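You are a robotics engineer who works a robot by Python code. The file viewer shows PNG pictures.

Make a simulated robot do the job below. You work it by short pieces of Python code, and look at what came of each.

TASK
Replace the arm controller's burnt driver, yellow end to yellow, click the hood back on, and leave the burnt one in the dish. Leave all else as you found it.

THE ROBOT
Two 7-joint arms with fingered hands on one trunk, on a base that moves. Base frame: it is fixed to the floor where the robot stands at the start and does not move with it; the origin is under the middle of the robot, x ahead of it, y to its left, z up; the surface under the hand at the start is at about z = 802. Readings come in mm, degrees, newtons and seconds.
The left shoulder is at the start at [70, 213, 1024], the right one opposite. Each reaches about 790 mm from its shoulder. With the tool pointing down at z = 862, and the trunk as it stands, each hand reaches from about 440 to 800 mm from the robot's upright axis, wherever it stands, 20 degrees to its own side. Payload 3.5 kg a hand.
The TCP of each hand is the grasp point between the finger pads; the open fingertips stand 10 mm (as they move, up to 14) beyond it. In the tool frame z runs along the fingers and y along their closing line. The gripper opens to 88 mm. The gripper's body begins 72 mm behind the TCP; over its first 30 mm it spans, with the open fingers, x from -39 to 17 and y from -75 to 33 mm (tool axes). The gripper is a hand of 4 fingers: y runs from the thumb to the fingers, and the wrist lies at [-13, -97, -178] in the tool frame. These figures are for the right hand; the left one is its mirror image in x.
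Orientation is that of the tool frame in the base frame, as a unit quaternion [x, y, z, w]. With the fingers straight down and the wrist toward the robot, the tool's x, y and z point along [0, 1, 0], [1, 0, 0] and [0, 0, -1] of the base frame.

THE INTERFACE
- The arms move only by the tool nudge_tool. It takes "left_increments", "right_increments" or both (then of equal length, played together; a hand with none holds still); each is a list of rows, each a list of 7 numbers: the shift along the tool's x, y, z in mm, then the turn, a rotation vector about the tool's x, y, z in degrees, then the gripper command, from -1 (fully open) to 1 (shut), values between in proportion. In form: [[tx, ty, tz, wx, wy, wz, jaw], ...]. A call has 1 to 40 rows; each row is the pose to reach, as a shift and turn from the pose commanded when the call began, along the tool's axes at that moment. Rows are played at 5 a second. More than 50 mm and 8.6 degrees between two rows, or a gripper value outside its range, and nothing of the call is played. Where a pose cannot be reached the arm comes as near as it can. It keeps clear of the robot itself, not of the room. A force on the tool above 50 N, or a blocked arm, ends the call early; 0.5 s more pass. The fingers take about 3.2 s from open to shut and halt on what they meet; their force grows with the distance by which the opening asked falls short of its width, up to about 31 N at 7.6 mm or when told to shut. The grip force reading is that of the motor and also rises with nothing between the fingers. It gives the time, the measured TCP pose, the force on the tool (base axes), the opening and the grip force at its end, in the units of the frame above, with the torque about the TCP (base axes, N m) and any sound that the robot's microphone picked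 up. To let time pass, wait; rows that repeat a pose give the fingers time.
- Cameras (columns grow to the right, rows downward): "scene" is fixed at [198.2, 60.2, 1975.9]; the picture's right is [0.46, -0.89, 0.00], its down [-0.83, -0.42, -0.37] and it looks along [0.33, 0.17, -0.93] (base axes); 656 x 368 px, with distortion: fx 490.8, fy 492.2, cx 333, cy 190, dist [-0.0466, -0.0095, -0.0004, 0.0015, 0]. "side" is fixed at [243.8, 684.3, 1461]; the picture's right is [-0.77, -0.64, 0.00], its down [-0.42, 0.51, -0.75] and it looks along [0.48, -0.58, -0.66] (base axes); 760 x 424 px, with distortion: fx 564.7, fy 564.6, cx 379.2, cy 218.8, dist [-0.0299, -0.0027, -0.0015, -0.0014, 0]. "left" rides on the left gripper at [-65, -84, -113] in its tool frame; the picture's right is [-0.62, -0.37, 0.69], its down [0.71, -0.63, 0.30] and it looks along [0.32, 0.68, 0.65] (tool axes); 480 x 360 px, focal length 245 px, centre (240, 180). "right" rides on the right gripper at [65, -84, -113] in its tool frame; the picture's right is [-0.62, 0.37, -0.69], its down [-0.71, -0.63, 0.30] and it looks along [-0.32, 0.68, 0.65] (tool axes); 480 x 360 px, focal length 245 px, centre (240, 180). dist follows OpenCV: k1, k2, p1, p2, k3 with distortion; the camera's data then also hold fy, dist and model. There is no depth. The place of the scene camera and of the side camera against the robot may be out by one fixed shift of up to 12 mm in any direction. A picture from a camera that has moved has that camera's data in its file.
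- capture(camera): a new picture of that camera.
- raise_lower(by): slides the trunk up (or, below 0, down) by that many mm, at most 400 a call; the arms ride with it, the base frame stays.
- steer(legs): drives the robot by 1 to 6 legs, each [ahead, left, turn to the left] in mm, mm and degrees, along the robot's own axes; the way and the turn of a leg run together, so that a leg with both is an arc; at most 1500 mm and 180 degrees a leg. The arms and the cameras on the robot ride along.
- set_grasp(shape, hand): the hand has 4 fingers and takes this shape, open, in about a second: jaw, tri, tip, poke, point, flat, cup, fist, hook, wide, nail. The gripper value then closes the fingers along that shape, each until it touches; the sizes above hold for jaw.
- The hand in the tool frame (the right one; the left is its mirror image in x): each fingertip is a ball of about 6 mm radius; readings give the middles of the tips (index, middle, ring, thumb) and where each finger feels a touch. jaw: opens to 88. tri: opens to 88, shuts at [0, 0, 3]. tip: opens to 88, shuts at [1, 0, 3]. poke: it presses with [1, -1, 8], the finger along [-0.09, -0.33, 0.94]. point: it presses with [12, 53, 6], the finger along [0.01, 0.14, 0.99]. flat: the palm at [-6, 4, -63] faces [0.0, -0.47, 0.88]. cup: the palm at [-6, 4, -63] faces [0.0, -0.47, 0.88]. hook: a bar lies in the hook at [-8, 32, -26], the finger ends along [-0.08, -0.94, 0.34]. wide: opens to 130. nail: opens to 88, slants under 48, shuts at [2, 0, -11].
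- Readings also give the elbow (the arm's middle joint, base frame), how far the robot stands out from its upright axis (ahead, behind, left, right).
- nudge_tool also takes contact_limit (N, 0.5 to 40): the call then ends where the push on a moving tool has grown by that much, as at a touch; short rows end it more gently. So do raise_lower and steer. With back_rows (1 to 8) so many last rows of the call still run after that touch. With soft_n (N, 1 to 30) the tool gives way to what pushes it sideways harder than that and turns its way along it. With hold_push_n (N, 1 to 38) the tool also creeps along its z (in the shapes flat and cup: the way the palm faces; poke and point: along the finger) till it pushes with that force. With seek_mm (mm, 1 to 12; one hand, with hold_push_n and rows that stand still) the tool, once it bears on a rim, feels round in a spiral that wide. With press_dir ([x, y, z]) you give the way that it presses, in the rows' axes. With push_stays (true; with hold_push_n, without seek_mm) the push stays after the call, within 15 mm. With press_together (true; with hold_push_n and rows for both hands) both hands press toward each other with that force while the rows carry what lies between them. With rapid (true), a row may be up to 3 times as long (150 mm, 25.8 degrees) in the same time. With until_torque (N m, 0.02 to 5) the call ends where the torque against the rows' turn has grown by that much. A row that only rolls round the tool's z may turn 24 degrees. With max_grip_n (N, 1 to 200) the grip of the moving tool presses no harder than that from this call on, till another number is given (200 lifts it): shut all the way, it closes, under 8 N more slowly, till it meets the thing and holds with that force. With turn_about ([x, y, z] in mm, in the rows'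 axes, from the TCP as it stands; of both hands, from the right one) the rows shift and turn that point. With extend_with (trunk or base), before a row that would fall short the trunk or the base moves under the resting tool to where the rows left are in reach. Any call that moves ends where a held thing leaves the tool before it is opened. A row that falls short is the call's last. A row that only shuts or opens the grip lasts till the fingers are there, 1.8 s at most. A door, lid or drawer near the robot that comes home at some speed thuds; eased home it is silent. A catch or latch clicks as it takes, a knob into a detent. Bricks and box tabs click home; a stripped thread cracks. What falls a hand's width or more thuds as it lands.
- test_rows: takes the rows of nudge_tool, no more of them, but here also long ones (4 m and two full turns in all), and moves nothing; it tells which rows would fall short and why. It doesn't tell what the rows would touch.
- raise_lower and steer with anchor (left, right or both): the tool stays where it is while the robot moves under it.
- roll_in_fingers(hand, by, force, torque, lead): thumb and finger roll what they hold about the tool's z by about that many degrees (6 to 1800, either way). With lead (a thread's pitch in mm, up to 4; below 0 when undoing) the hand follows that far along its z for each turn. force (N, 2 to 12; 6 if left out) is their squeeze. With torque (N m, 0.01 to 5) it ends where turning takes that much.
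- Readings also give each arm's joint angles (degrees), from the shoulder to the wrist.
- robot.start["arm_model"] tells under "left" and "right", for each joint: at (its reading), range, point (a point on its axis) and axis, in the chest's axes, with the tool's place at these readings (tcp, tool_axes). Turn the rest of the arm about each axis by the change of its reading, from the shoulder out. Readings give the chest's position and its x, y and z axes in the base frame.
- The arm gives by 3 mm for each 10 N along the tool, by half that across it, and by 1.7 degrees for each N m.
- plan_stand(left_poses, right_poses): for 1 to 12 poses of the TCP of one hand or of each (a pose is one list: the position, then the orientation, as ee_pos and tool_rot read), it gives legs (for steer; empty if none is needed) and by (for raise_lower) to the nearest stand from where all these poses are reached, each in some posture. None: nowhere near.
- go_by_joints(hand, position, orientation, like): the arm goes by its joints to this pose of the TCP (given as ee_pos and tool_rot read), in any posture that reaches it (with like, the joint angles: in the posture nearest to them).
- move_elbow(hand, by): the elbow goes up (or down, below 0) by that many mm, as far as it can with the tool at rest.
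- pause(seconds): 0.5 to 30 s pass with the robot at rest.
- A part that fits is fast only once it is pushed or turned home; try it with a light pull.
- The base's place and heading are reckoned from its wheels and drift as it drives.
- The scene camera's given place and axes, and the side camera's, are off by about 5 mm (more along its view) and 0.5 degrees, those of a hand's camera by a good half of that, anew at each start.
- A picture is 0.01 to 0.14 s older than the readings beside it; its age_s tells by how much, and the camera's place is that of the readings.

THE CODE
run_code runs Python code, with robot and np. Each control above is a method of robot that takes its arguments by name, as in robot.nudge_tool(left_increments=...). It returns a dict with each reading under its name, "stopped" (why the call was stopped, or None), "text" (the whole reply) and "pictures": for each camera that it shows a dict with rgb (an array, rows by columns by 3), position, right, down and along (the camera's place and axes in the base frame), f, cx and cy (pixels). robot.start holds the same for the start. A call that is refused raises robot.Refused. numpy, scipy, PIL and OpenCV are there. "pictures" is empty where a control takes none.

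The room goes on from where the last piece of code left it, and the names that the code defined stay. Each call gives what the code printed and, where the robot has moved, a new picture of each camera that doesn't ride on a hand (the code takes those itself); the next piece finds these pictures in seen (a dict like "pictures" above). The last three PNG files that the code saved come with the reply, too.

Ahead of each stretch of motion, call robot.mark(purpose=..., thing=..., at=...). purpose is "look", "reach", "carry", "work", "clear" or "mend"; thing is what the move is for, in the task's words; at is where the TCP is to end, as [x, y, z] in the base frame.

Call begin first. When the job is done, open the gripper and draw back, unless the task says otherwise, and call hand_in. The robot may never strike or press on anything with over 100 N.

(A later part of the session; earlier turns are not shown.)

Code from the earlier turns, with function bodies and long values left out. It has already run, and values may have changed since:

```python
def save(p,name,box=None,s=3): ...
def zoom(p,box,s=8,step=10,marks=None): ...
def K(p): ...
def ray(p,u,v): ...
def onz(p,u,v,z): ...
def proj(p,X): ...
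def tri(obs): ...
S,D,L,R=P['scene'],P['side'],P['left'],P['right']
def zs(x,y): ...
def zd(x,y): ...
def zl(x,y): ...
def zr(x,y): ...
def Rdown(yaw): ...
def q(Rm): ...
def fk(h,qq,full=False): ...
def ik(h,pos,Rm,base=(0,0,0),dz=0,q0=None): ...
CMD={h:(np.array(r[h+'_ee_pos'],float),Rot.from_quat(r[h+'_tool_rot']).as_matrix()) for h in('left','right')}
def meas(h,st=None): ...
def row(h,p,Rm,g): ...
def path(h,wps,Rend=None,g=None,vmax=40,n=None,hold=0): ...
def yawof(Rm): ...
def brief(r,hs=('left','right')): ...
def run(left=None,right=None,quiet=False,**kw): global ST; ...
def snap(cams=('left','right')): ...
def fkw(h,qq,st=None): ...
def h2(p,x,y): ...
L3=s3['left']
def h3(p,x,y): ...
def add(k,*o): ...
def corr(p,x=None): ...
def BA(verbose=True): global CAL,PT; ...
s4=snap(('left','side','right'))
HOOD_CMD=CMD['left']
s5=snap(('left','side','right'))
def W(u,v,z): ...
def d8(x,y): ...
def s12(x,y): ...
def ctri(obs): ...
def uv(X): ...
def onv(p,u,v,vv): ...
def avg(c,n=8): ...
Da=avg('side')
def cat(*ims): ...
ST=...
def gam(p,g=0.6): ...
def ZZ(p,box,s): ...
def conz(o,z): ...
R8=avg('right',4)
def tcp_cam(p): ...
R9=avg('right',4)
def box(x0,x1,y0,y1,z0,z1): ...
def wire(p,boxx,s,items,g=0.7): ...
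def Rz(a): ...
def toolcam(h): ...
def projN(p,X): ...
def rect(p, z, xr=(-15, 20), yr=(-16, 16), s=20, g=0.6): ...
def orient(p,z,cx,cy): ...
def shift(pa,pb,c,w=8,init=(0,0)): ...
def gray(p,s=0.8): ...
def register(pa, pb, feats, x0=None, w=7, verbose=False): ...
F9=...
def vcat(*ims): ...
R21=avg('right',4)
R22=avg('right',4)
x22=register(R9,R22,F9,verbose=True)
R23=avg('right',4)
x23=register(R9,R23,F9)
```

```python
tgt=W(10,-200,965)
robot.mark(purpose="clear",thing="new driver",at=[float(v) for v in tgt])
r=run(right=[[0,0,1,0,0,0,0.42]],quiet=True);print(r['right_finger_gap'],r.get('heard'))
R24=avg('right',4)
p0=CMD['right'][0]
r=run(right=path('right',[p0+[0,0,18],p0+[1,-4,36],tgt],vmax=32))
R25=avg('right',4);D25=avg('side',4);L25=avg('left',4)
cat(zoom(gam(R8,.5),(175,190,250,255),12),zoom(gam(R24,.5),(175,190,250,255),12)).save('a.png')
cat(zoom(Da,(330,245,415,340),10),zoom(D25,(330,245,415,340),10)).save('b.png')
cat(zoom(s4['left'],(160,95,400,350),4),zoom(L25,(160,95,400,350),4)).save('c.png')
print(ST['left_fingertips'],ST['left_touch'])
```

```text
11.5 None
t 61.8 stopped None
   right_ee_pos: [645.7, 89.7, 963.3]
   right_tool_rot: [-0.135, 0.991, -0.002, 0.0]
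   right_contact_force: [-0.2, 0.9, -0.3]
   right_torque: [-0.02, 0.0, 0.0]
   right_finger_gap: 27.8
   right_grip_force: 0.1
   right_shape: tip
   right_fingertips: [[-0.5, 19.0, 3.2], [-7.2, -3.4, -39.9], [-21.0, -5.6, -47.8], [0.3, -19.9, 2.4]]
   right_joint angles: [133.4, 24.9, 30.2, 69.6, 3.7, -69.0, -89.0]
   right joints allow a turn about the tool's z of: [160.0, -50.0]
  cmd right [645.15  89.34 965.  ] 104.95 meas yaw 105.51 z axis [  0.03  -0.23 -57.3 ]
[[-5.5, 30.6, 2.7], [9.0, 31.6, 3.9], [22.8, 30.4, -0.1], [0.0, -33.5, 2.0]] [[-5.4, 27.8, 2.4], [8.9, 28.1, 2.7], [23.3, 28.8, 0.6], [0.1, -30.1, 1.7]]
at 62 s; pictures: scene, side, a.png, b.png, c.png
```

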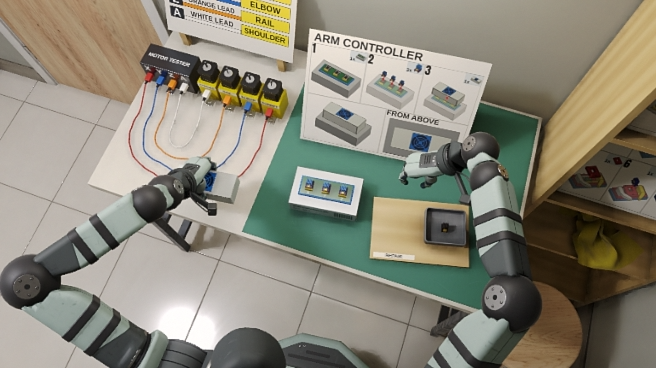

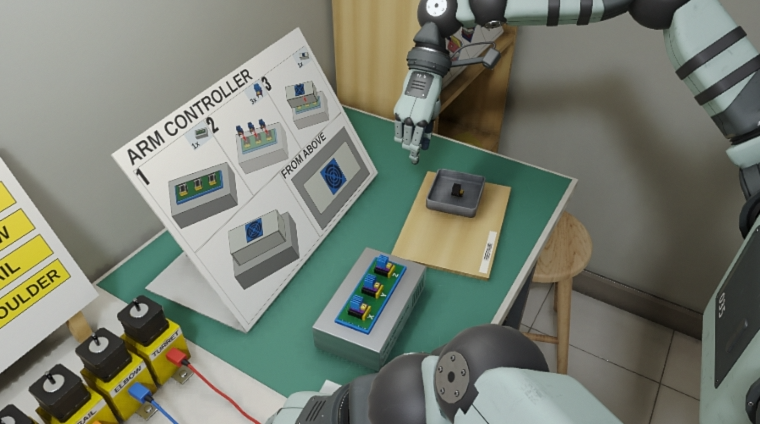

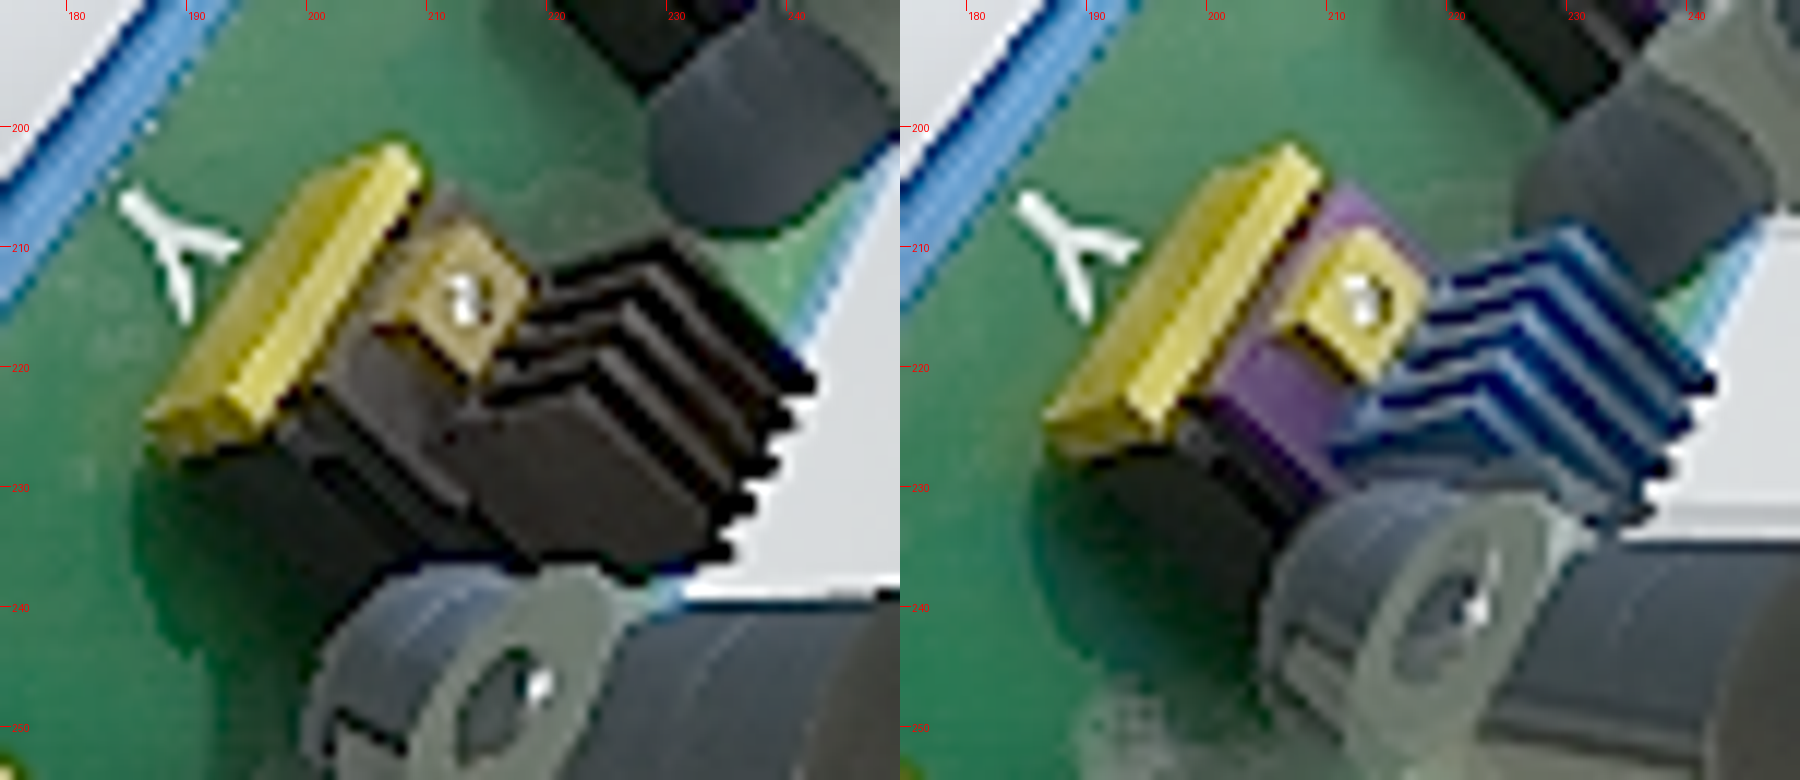

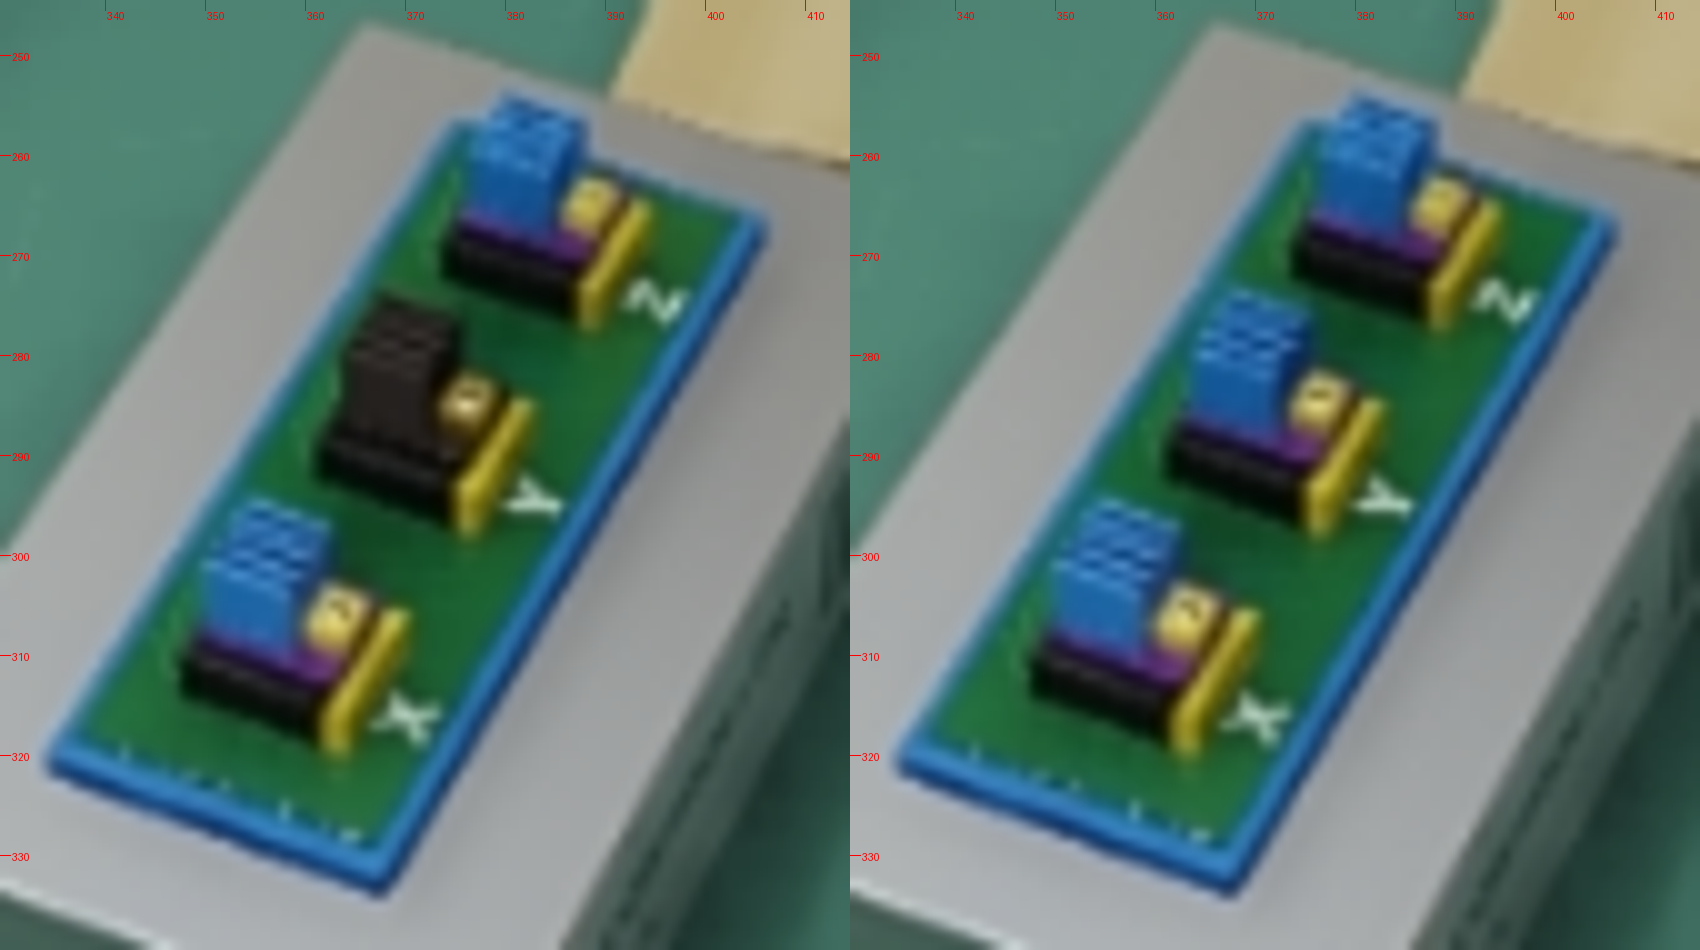

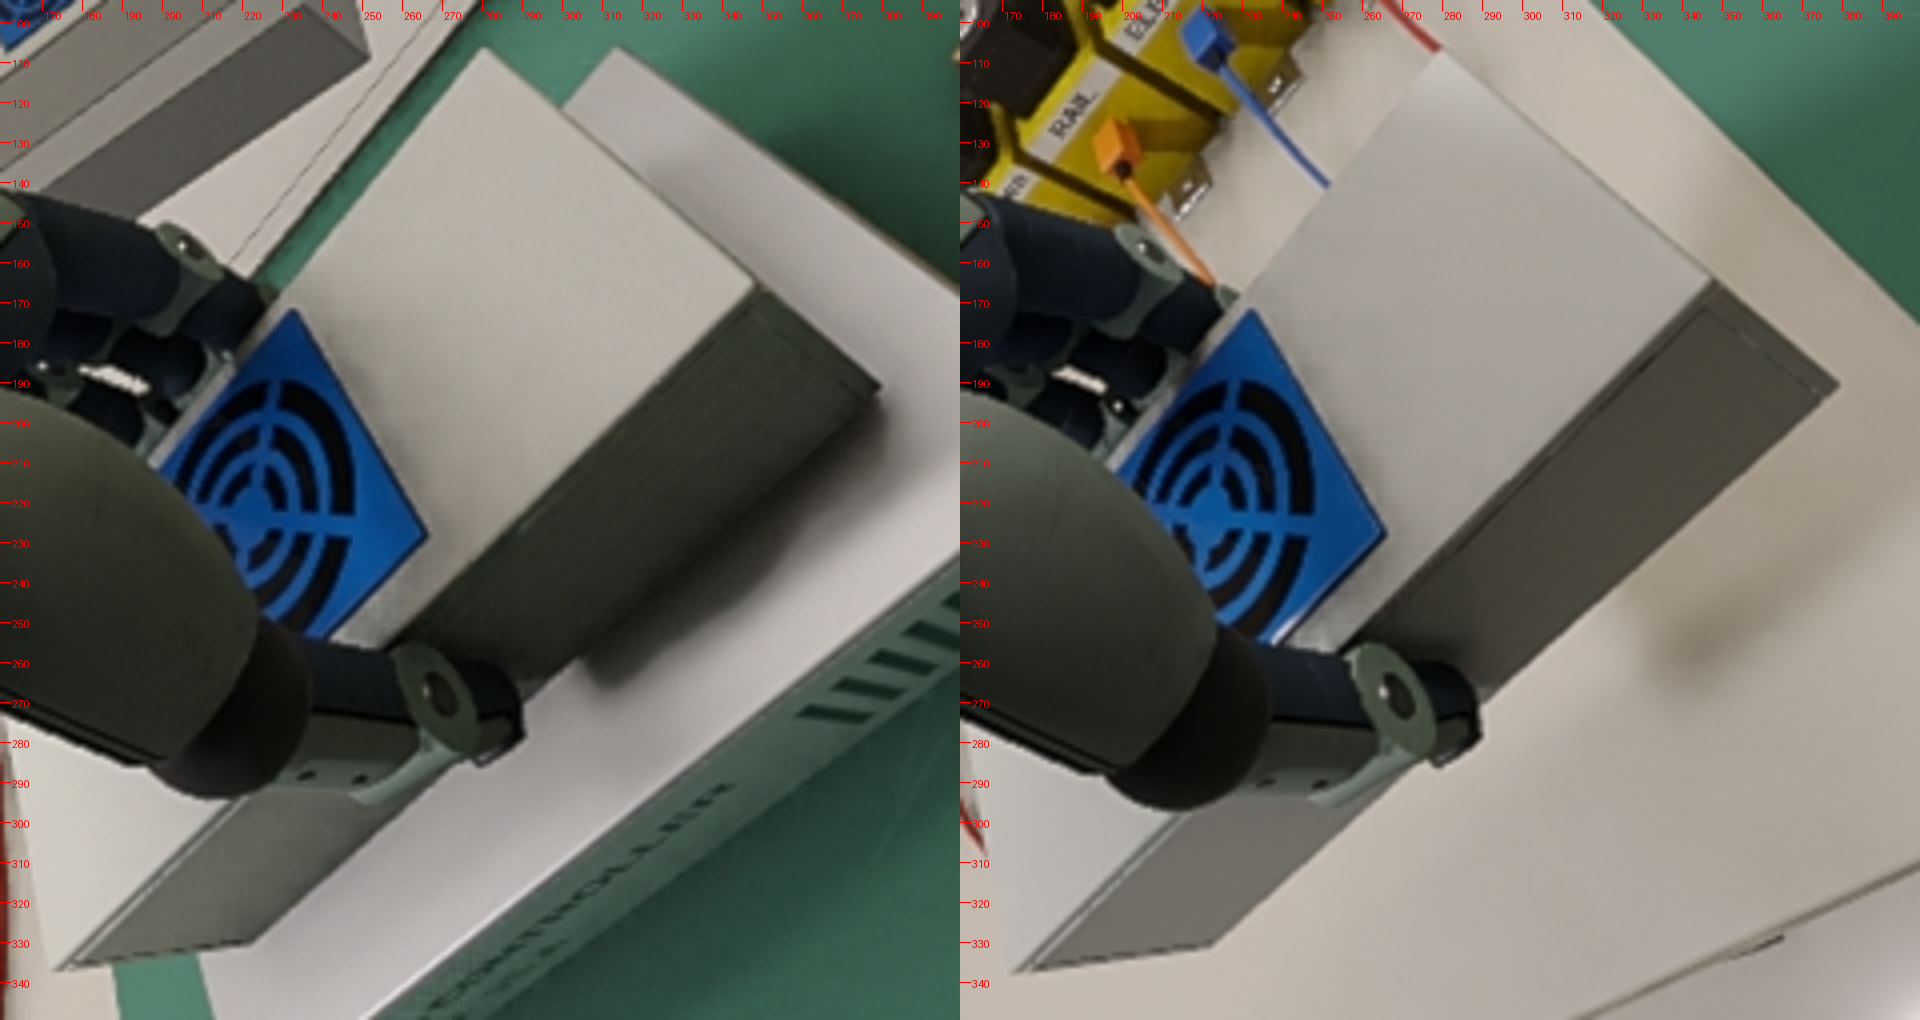

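```python
hp=HOOD_CMD[0];tgt=hp+[0,0,12]
rows=path('left',[W(-15,55,938),hp+[0,0,50],hp+[0,0,30],tgt],vmax=34)
t=robot.test_rows(left_increments=rows);print(len(rows),t['text'])
assert 'short' not in t['text']
print(np.array([uv(CMD['left'][0]+CMD['left'][1]@np.array(x[:3])) for x in rows[-7:]]))
robot.mark(purpose="carry",thing="hood",at=[float(v) for v in tgt])
r=run(left=rows)
L26=avg('left',4);R26=avg('right',4);D26=avg('side',2)
L4=s4['left']
F4=[(314,106,848),(443,199,848),(399,109,810),(297,52,816),(251,109,817),(376,274,830),(432,225,830),(292,24,835)]
zoom(L26,(0,0,480,360),3,step=50).save('a.png')
cat(zoom(R26,(140,70,300,230),6),zoom(D26,(290,200,450,360),6)).save('b.png')
for p in (L3,s5['left'],L26): print(register(L4,p,F4,verbose=True))
```

```text
15 every row is in reach
left fingertips at the last pose, as now bent (base frame): [[615.0, 279.0, 881.0], [611.0, 292.0, 881.0], [608.0, 306.0, 884.0], [551.0, 266.0, 882.0]]
[[-17.72  65.37 938.  ]
 [ -9.44  33.84 936.4 ]
 [ -1.57   3.9  929.26]
 [  0.56  -4.2  918.68]
 [  0.56  -4.2  899.49]
 [  0.56  -4.2  888.06]
 [  0.56  -4.2  884.  ]]
t 65.7 stopped None
   left_ee_pos: [584.5, 276.2, 884.4]
   left_tool_rot: [0.608, 0.794, 0.002, -0.001]
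   left_contact_force: [1.3, 0.8, -1.0]
   left_torque: [0.0, 0.0, 0.01]
   left_finger_gap: 45.5
   left_grip_force: 24.5
   left_shape: jaw
   left_fingertips: [[-5.5, 30.6, 2.7], [9.0, 31.6, 3.9], [23.3, 30.9, 1.4], [0.0, -33.5, 2.0]]
   left_touch: [[-5.6, 28.9, 3.1], [9.5, 27.2, 3.6], [23.2, 27.8, 1.2], [-0.4, -29.5, 1.9]]
   left_joint angles: [133.9, 4.7, 49.8, 98.1, 50.1, -1.3, 1.4]
   left joints allow a turn about the tool's z of: [150.0, -50.0]
  cmd left [584.05 275.6  884.  ] 15.4 meas yaw 15.11 z axis [  0.05   0.25 -57.3 ]
rms [0.08 0.07 0.07 0.04 0.04 0.2  0.17 0.06] readings [ 1.91  1.35  0.2  -0.34  0.12 -0.16]
[ 0.22  1.85 -0.9  -0.09  0.04 -0.17]
rms [0.09 0.08 0.07 0.05 0.04 0.2  0.26 0.05] readings [ -0.4    1.61 -12.71  -0.41   0.03  -0.25]
[  0.61   0.46 -12.11  -0.19  -0.07  -0.17]
rms [0.07 0.09 0.06 0.06 0.04 0.18 0.23 0.06] readings [  1.19   0.69 -12.9   -0.25   0.05  -0.  ]
[ -0.37   0.12 -12.04  -0.11  -0.02  -0.13]
at 66 s; pictures: scene, side, a.png, b.png
```

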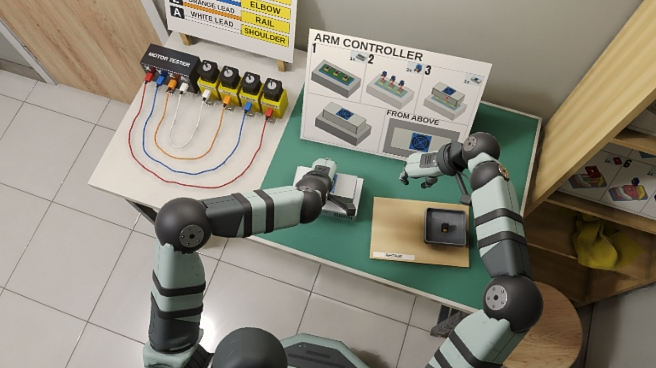

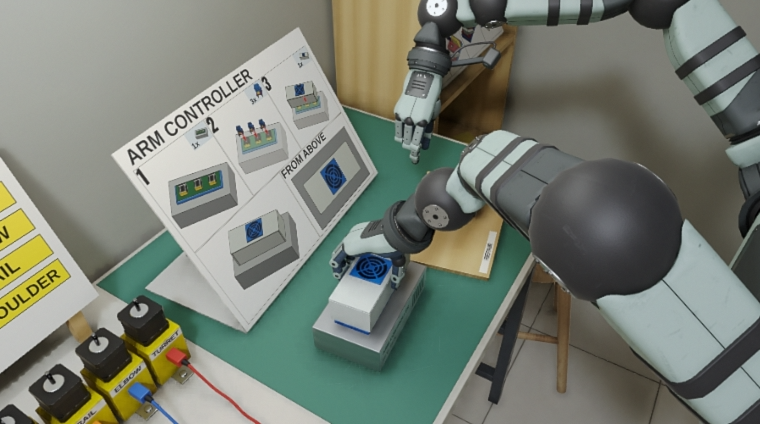

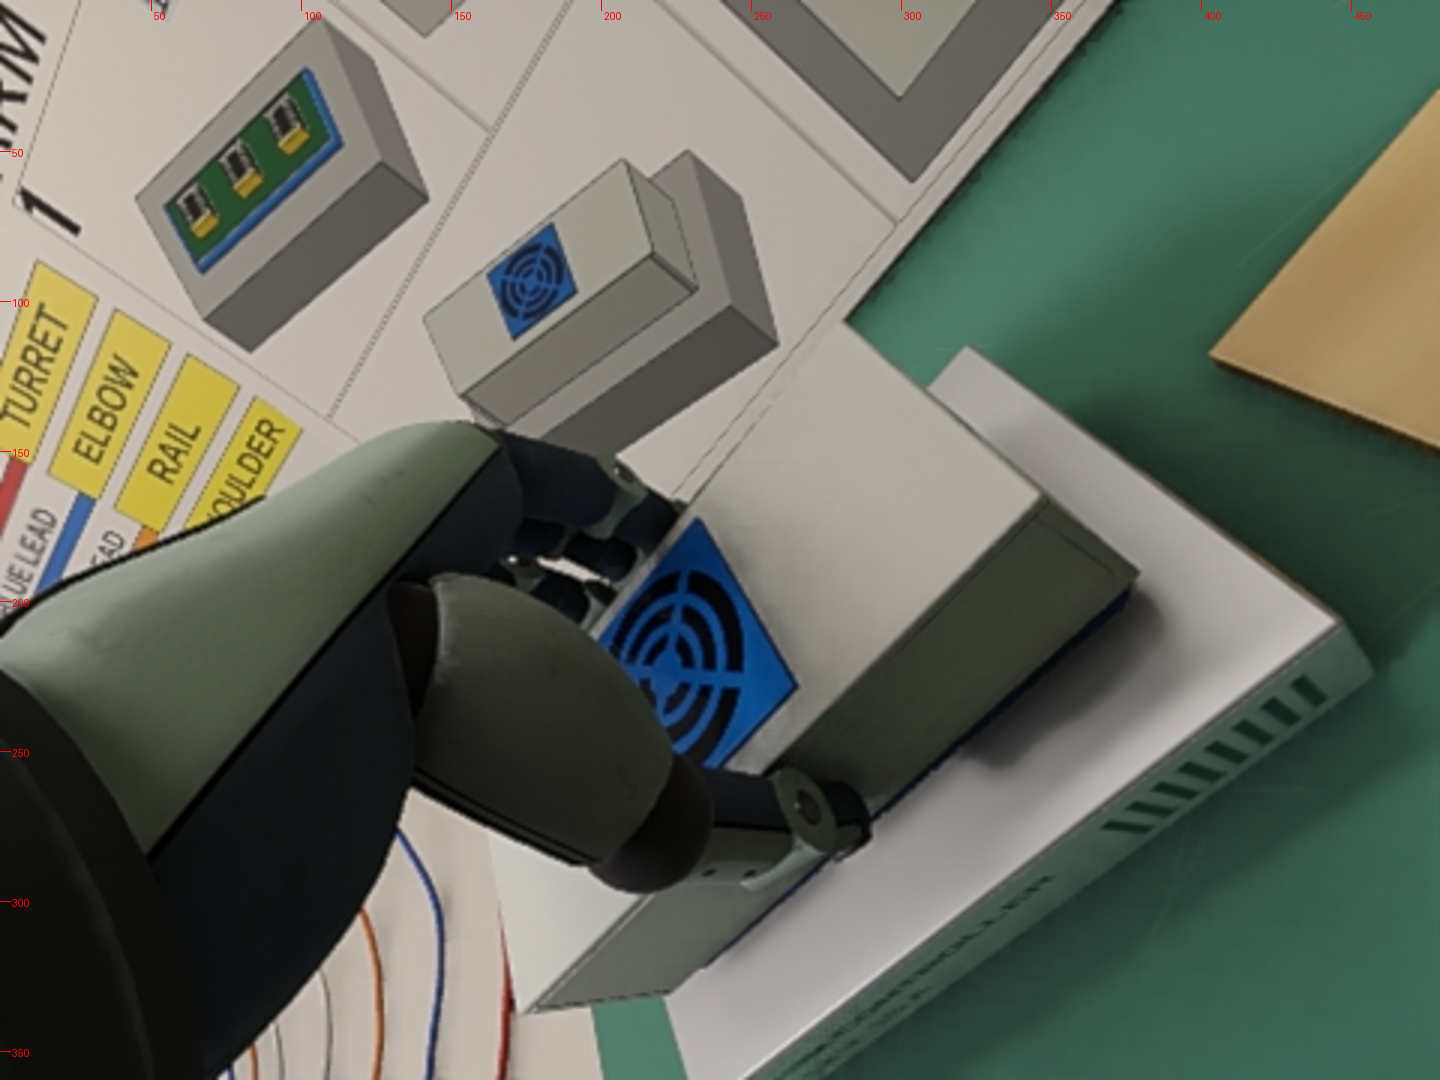

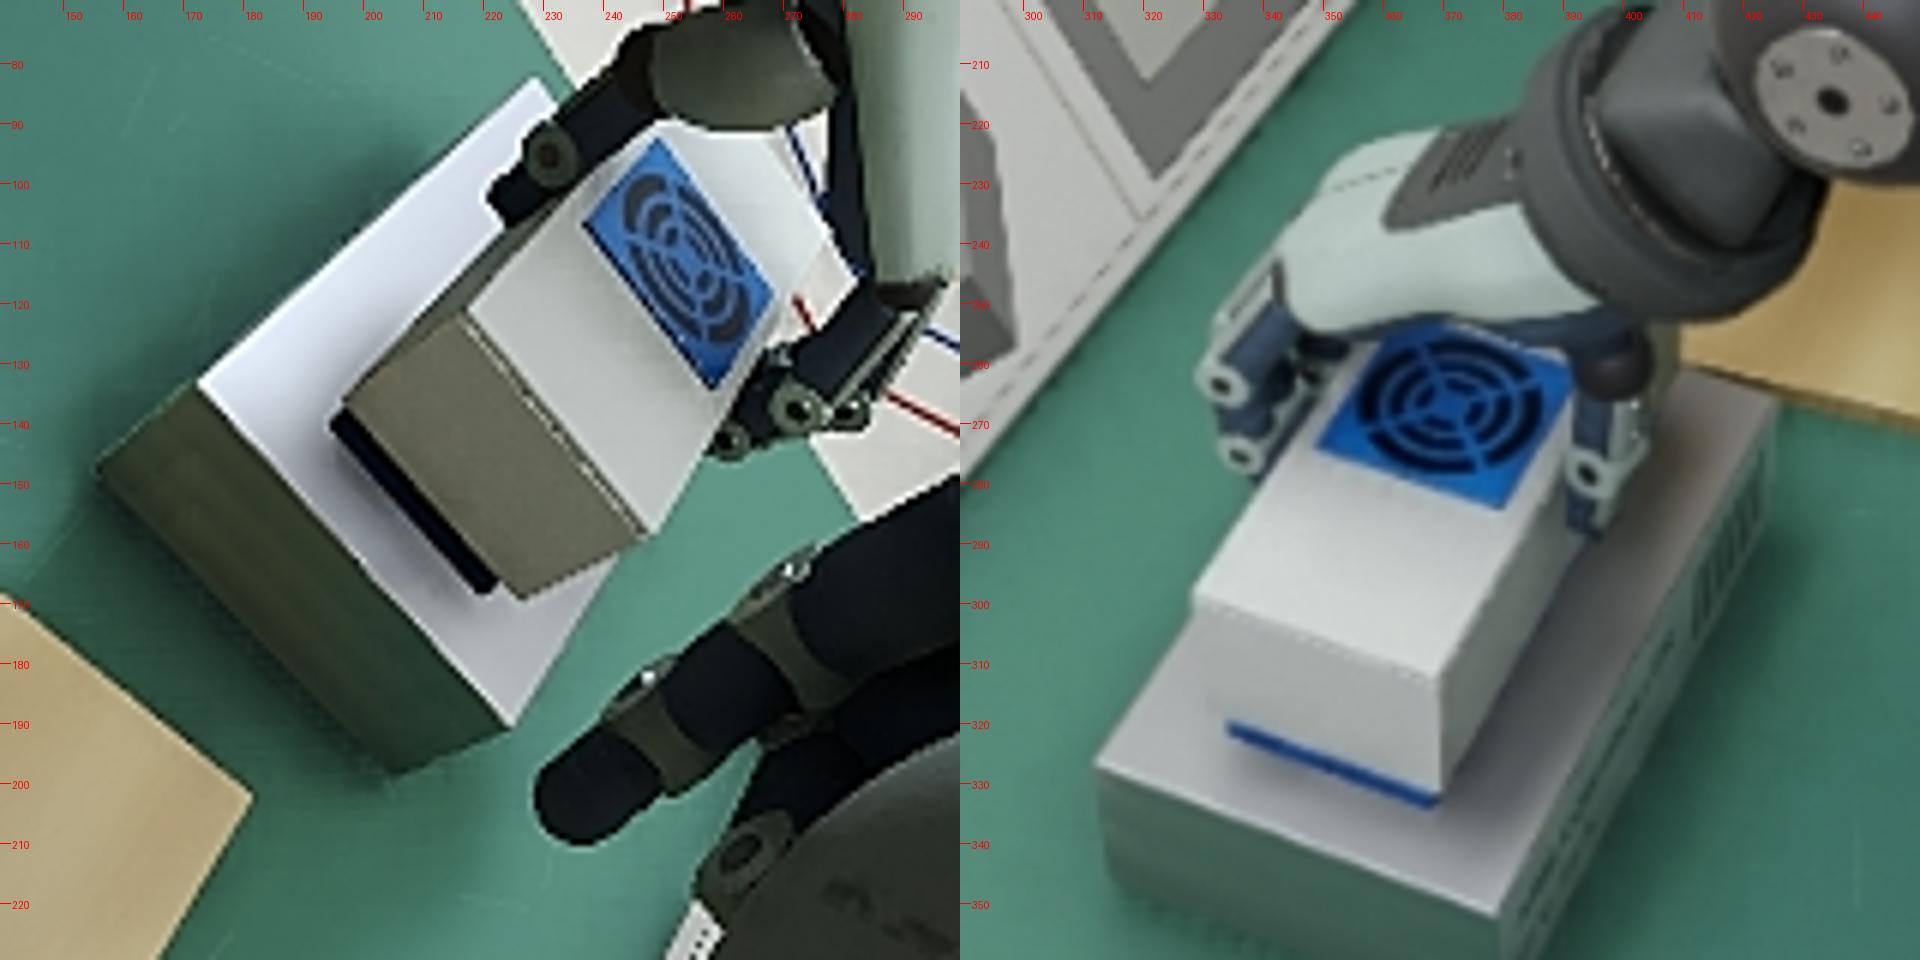

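```python
robot.mark(purpose="carry",thing="hood",at=[float(v) for v in hp])
r=run(left=[[0.1,-0.1,z,0,0,0,1] for z in (2,4,5.5,7,8.5,10,11,12)],contact_limit=6)
L27=avg('left',4);R27=avg('right',4);D27=avg('side',2)
print(register(L4,L27,F4))
cat(zoom(L4,(160,95,400,350),4),zoom(L27,(160,95,400,350),4)).save('a.png')
cat(zoom(R27,(140,70,300,230),6),zoom(D27,(290,200,450,360),6)).save('b.png')
```

```text
t 67.6 stopped None
   left_ee_pos: [583.4, 276.1, 874.2]
   left_tool_rot: [0.608, 0.794, 0.003, 0.0]
   left_contact_force: [0.3, 0.3, -0.5]
   left_torque: [0.01, -0.06, -0.02]
   left_finger_gap: 45.5
   left_grip_force: 24.5
   left_shape: jaw
   left_fingertips: [[-5.5, 30.6, 2.7], [9.0, 31.6, 3.9], [23.3, 30.9, 1.4], [0.0, -33.5, 2.0]]
   left_touch: [[-5.3, 28.2, 3.1], [9.3, 28.5, 2.6], [23.0, 28.1, 1.8], [0.0, -28.9, 1.7]]
   left_joint angles: [132.7, 4.5, 49.2, 98.7, 49.5, 0.3, 1.9]
   left joints allow a turn about the tool's z of: [150.0, -50.0]
  cmd left [583.93 275.67 872.  ] 15.4 meas yaw 15.11 z axis [  0.21   0.27 -57.3 ]
[ 0.26 -0.05 -1.01 -0.17 -0.02 -0.13]
at 68 s; pictures: scene, side, a.png, b.png
```

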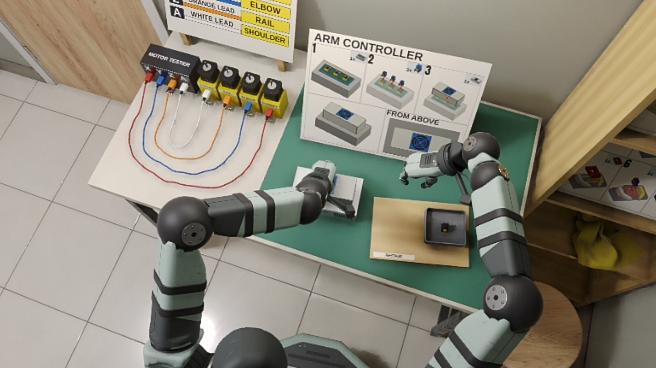

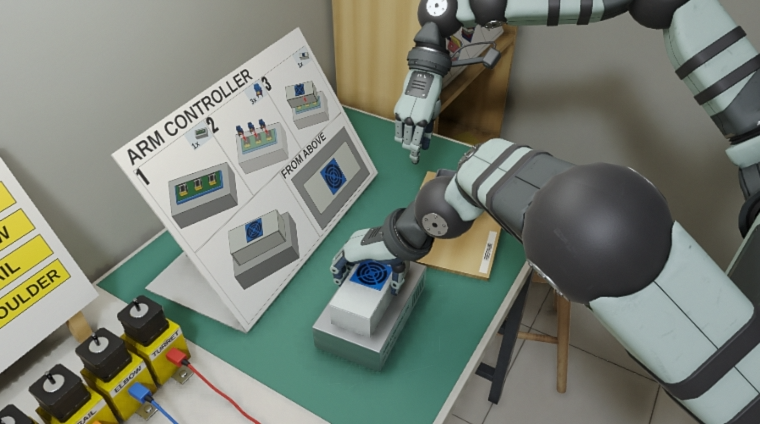

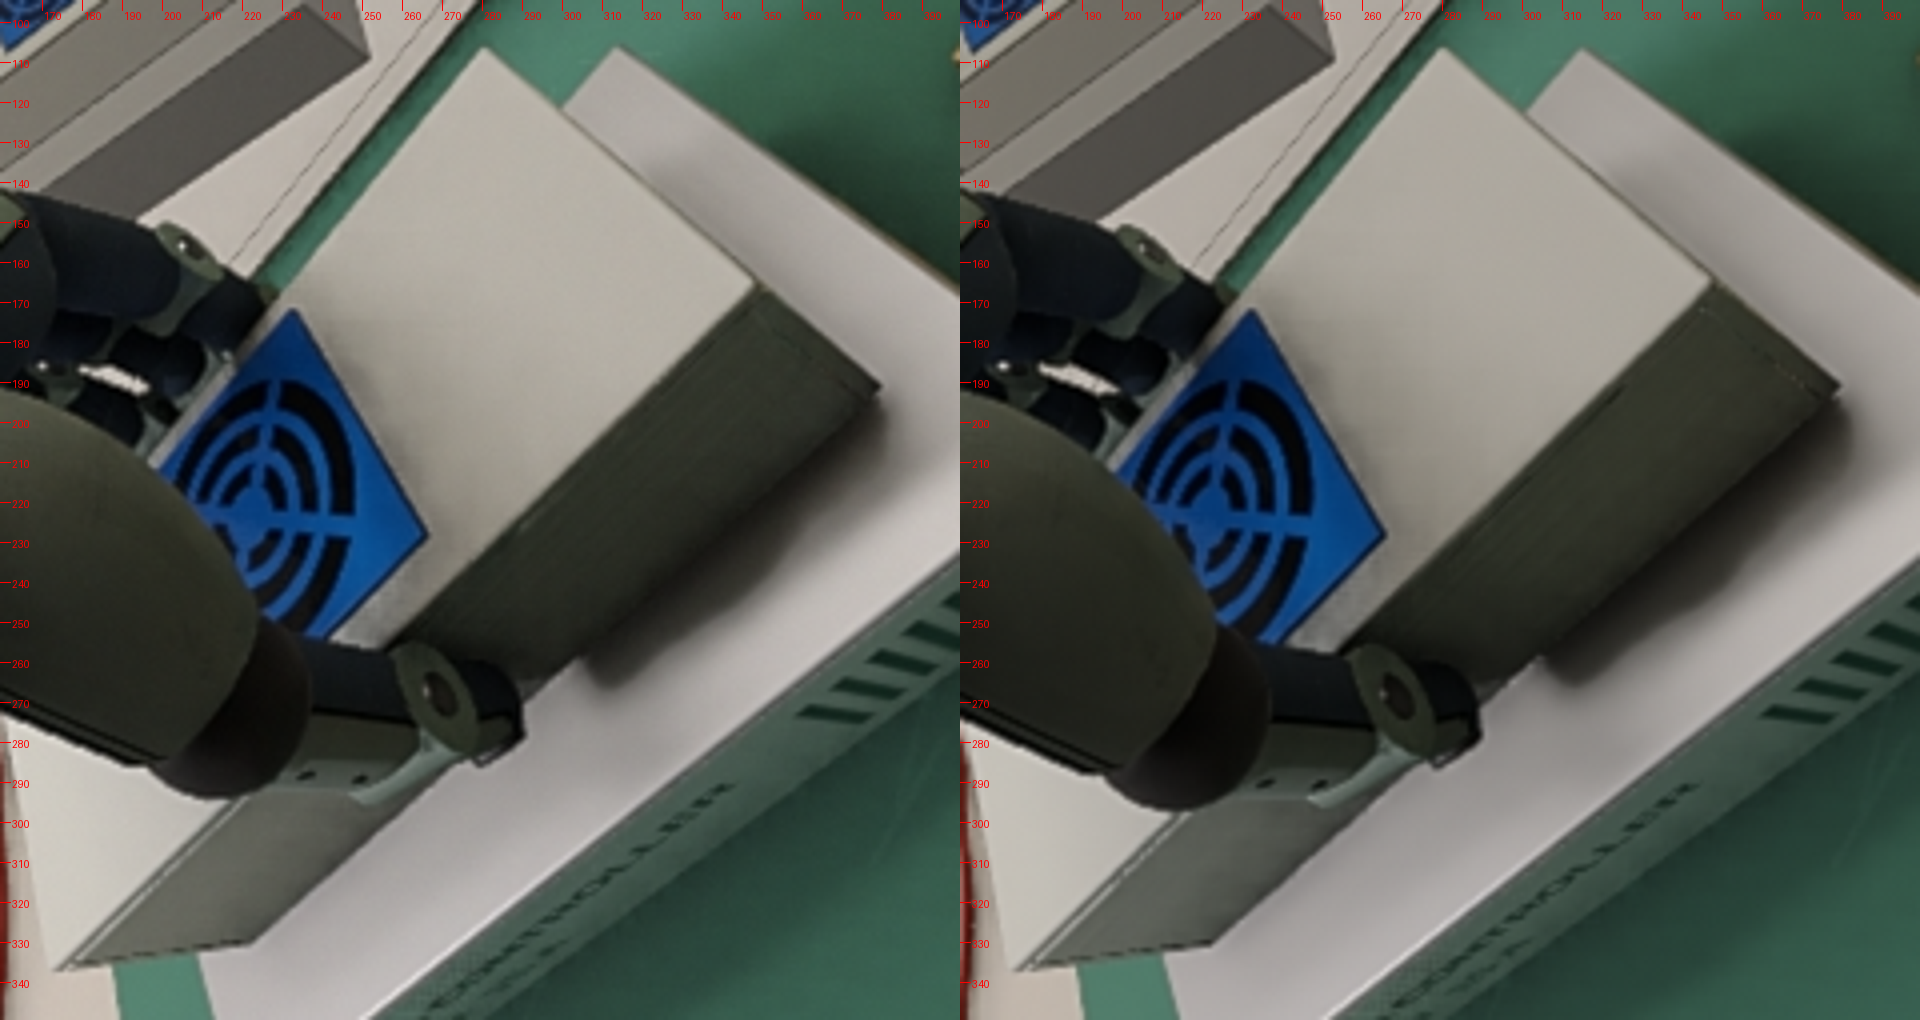

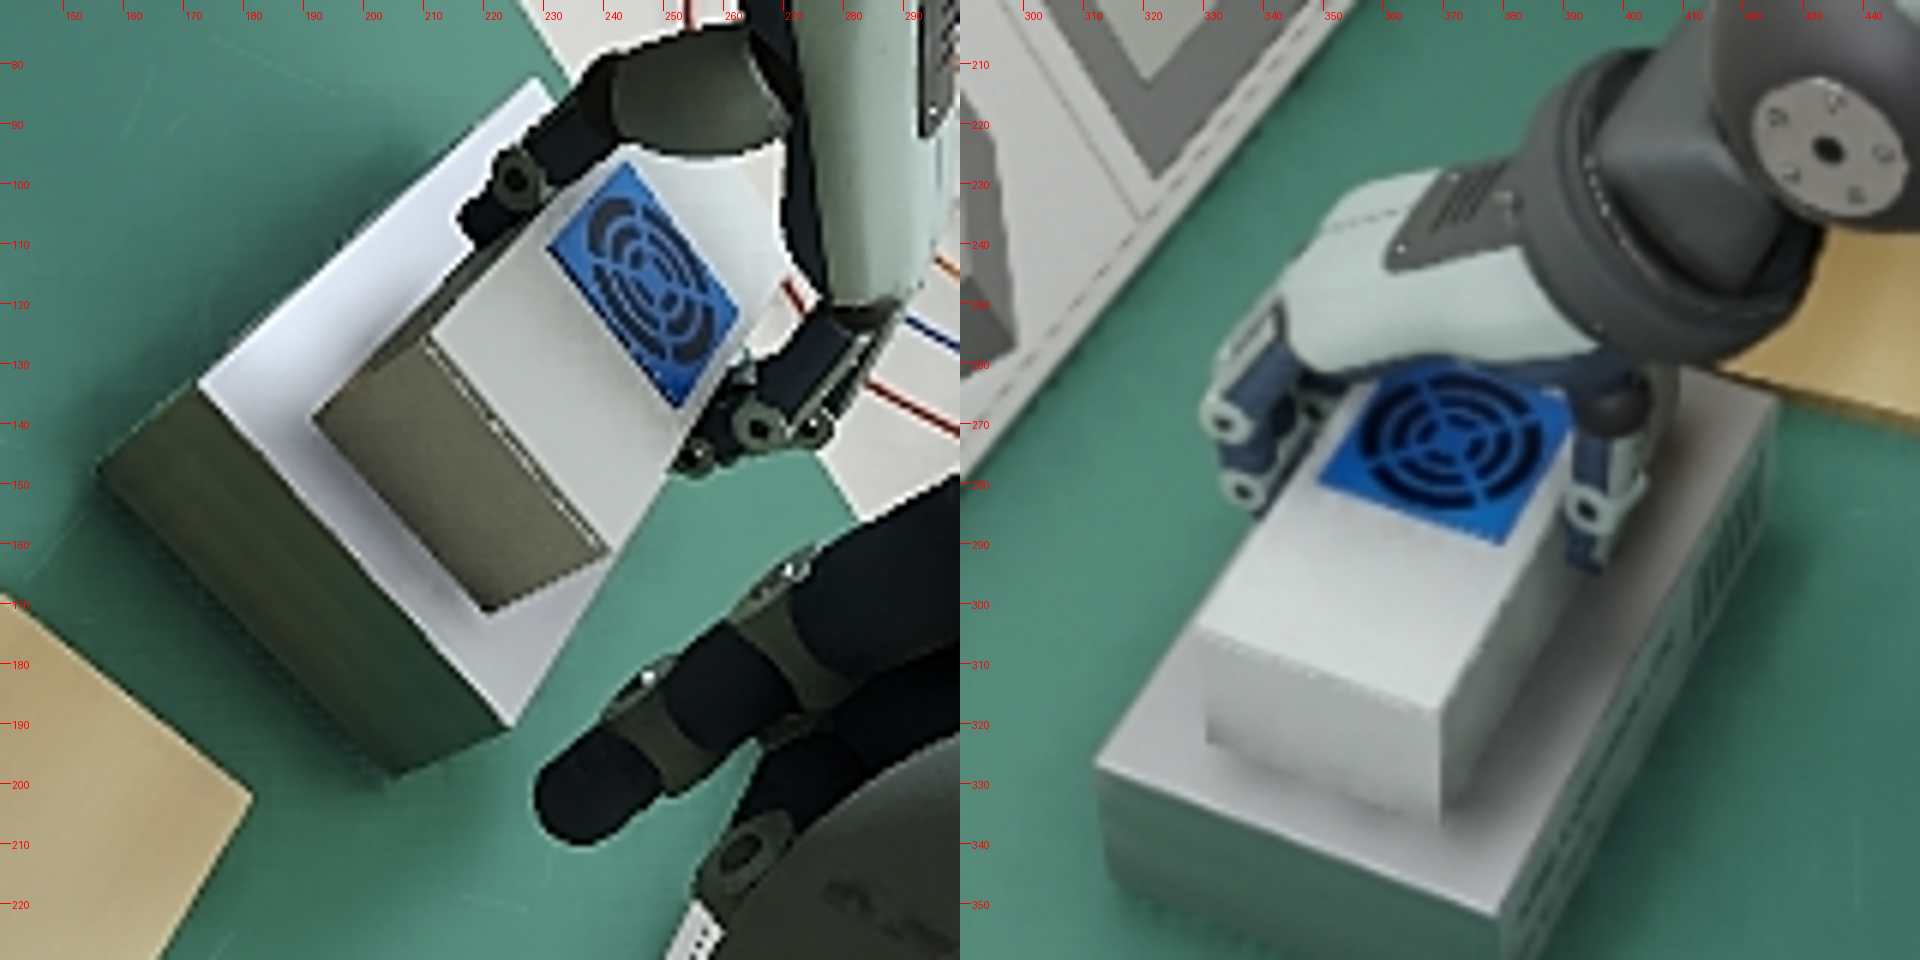

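```python
robot.mark(purpose="work",thing="hood",at=[float(v) for v in hp-[0,0,2]])
r=run(left=[[0,0,z,0,0,0,1] for z in (1.5,3,4.5,6,7,8)],contact_limit=18)
L28=avg('left',4);R28=avg('right',4);D28=avg('side',2)
print(register(L4,L28,F4))
cat(zoom(R28,(140,70,300,230),6),zoom(D28,(290,200,450,360),6)).save('b.png')
print(shift(R27,R28,(247,116),8),shift(R27,R28,(240,161),6),shift(R27,R28,(173,134),6),shift(D,D28,(369,277),8),shift(D,D28,(369,318),6))
```

```text
t 69.0 stopped None
   left_ee_pos: [584.2, 274.8, 871.4]
   left_tool_rot: [0.607, 0.795, 0.004, 0.002]
   left_contact_force: [-0.2, -0.9, 12.6]
   left_torque: [0.07, 0.05, -0.04]
   left_finger_gap: 45.5
   left_grip_force: 25.5
   left_shape: jaw
   left_fingertips: [[-5.5, 30.6, 2.7], [9.0, 31.6, 3.9], [23.3, 30.9, 1.4], [0.0, -33.5, 2.0]]
   left_touch: [[-3.9, 27.9, 2.5], [8.8, 27.9, 3.0], [23.0, 27.8, 0.8], [0.1, -30.2, 2.8]]
   left_joint angles: [132.3, 4.4, 49.0, 98.5, 49.2, 1.0, 2.1]
   left joints allow a turn about the tool's z of: [150.0, -50.0]
   heard: snap
  cmd left [583.93 275.67 864.  ] 15.4 meas yaw 15.27 z axis [  0.46   0.23 -57.3 ]
[-0.19  0.19  0.95 -0.54 -0.11 -0.19]
(array([-0.62,  1.12]), 0.92) (array([-0.5 ,  1.38]), 0.95) (array([0.25, 0.75]), 0.99) (array([ 0.  , -0.12]), 0.95) (array([0.25, 0.  ]), 1.0)
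at 69 s; pictures: scene, side, b.png
```

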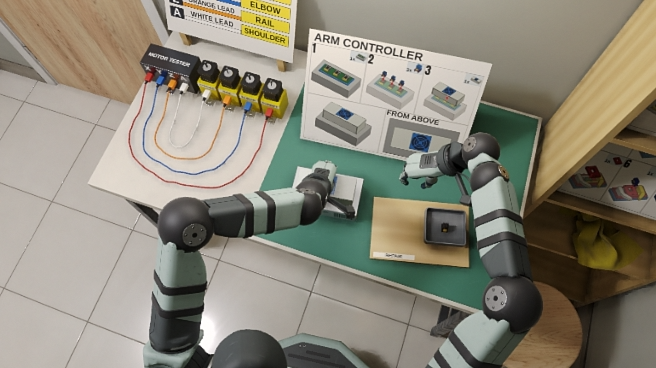

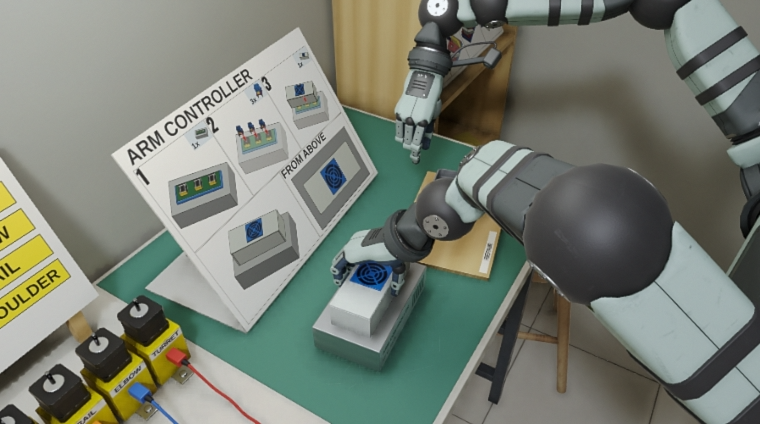

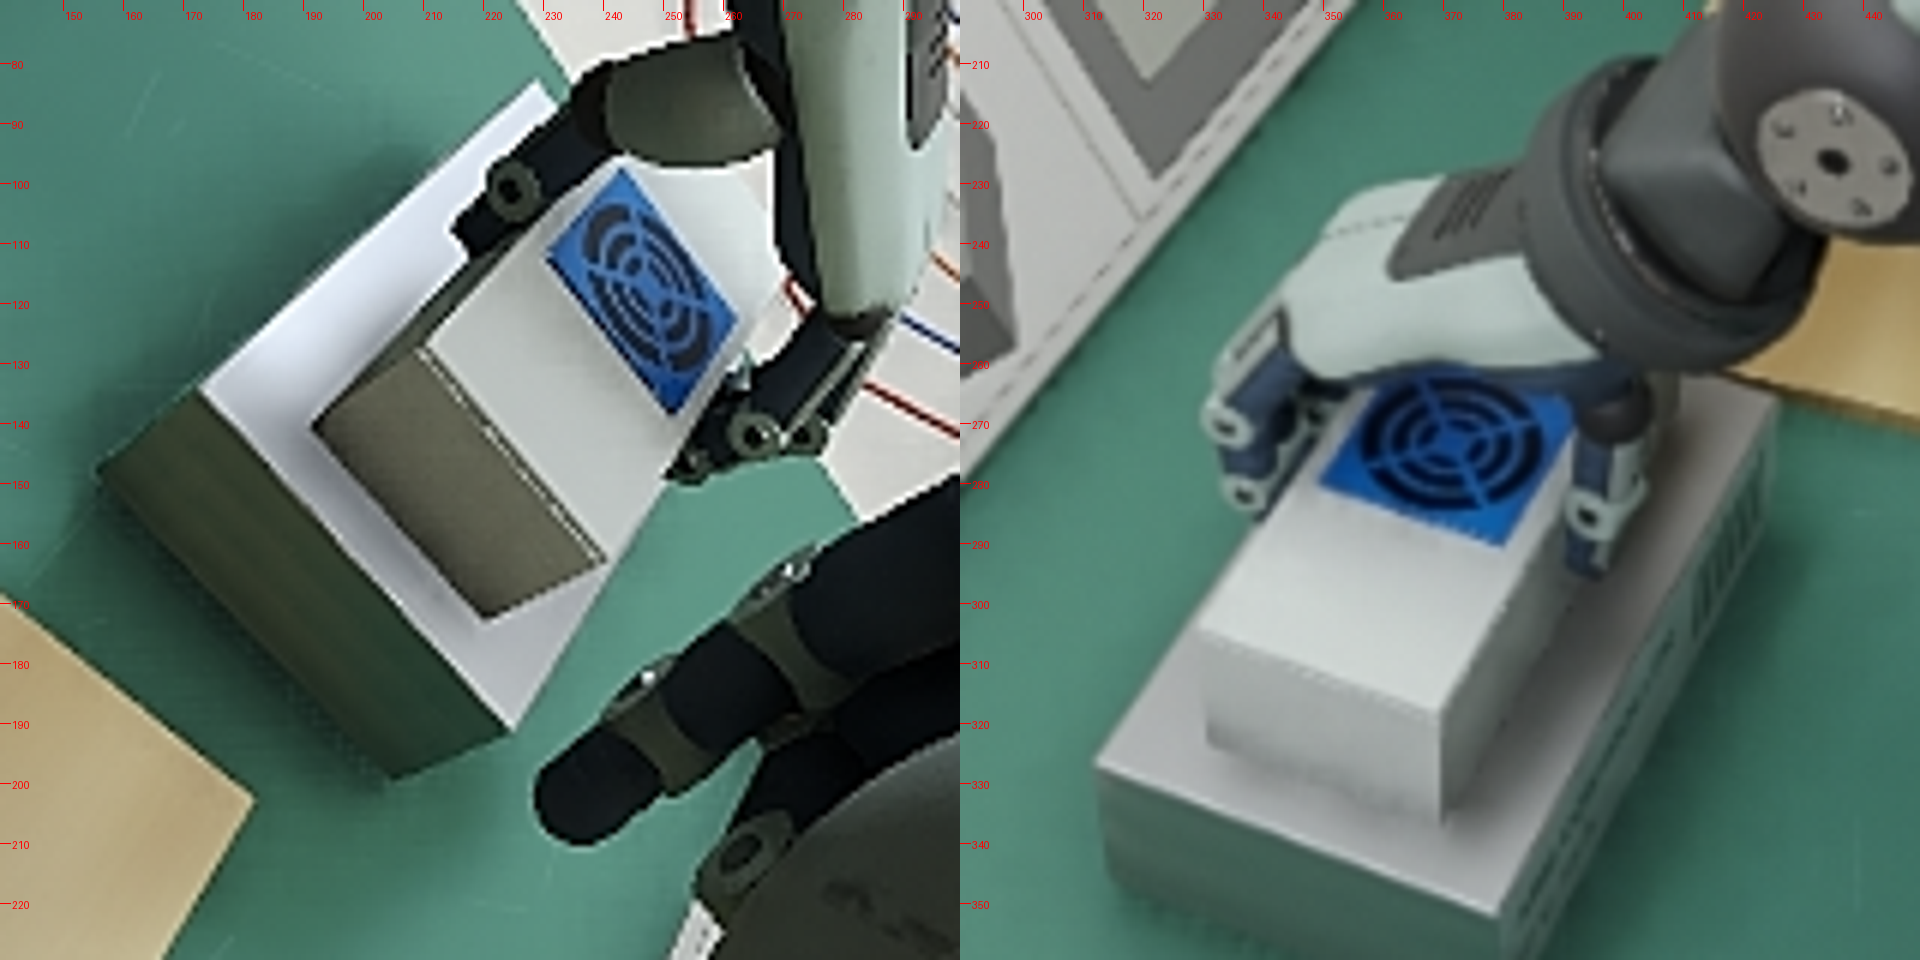

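```python
robot.mark(purpose="work",thing="hood",at=[float(v) for v in hp+[0,0,2]])
r=run(left=[[0,0,-z,0,0,0,1] for z in (4,7,9,10,10,10)])
L29=avg('left',4);R29=avg('right',4);D29=avg('side',2)
print(register(L4,L29,F4))
print(shift(R28,R29,(247,116),8),shift(R28,R29,(240,161),6),shift(R28,R29,(173,134),6),shift(D,D29,(369,277),8),shift(D,D29,(369,318),6))
```

```text
t 70.3 stopped None
   left_ee_pos: [583.8, 276.4, 871.7]
   left_tool_rot: [0.607, 0.795, 0.002, -0.001]
   left_contact_force: [-0.1, -0.6, -6.0]
   left_mean force: [0.51, 0.03, -4.24]
   left_torque: [0.02, -0.02, -0.02]
   left_finger_gap: 45.7
   left_grip_force: 24.6
   left_shape: jaw
   left_fingertips: [[-5.5, 31.0, 3.3], [9.0, 31.6, 3.9], [23.2, 31.2, 0.3], [0.0, -33.5, 2.0]]
   left_touch: [[-5.5, 28.5, 3.9], [9.0, 28.2, 3.9], [23.1, 28.0, -0.5], [-0.1, -30.1, 3.7]]
   left_joint angles: [132.8, 4.4, 49.2, 98.7, 49.5, 0.3, 2.1]
   left joints allow a turn about the tool's z of: [150.0, -50.0]
  cmd left [583.93 275.67 874.  ] 15.4 meas yaw 15.27 z axis [  0.05   0.25 -57.3 ]
[-0.11  0.07 -0.21 -0.12  0.04 -0.13]
(array([-0.12, -0.88]), 0.95) (array([-0.25, -0.88]), 0.96) (array([-0.38, -1.  ]), 0.99) (array([ 0.  , -0.12]), 0.95) (array([0.25, 0.  ]), 1.0)
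at 70 s; pictures: scene, side
```

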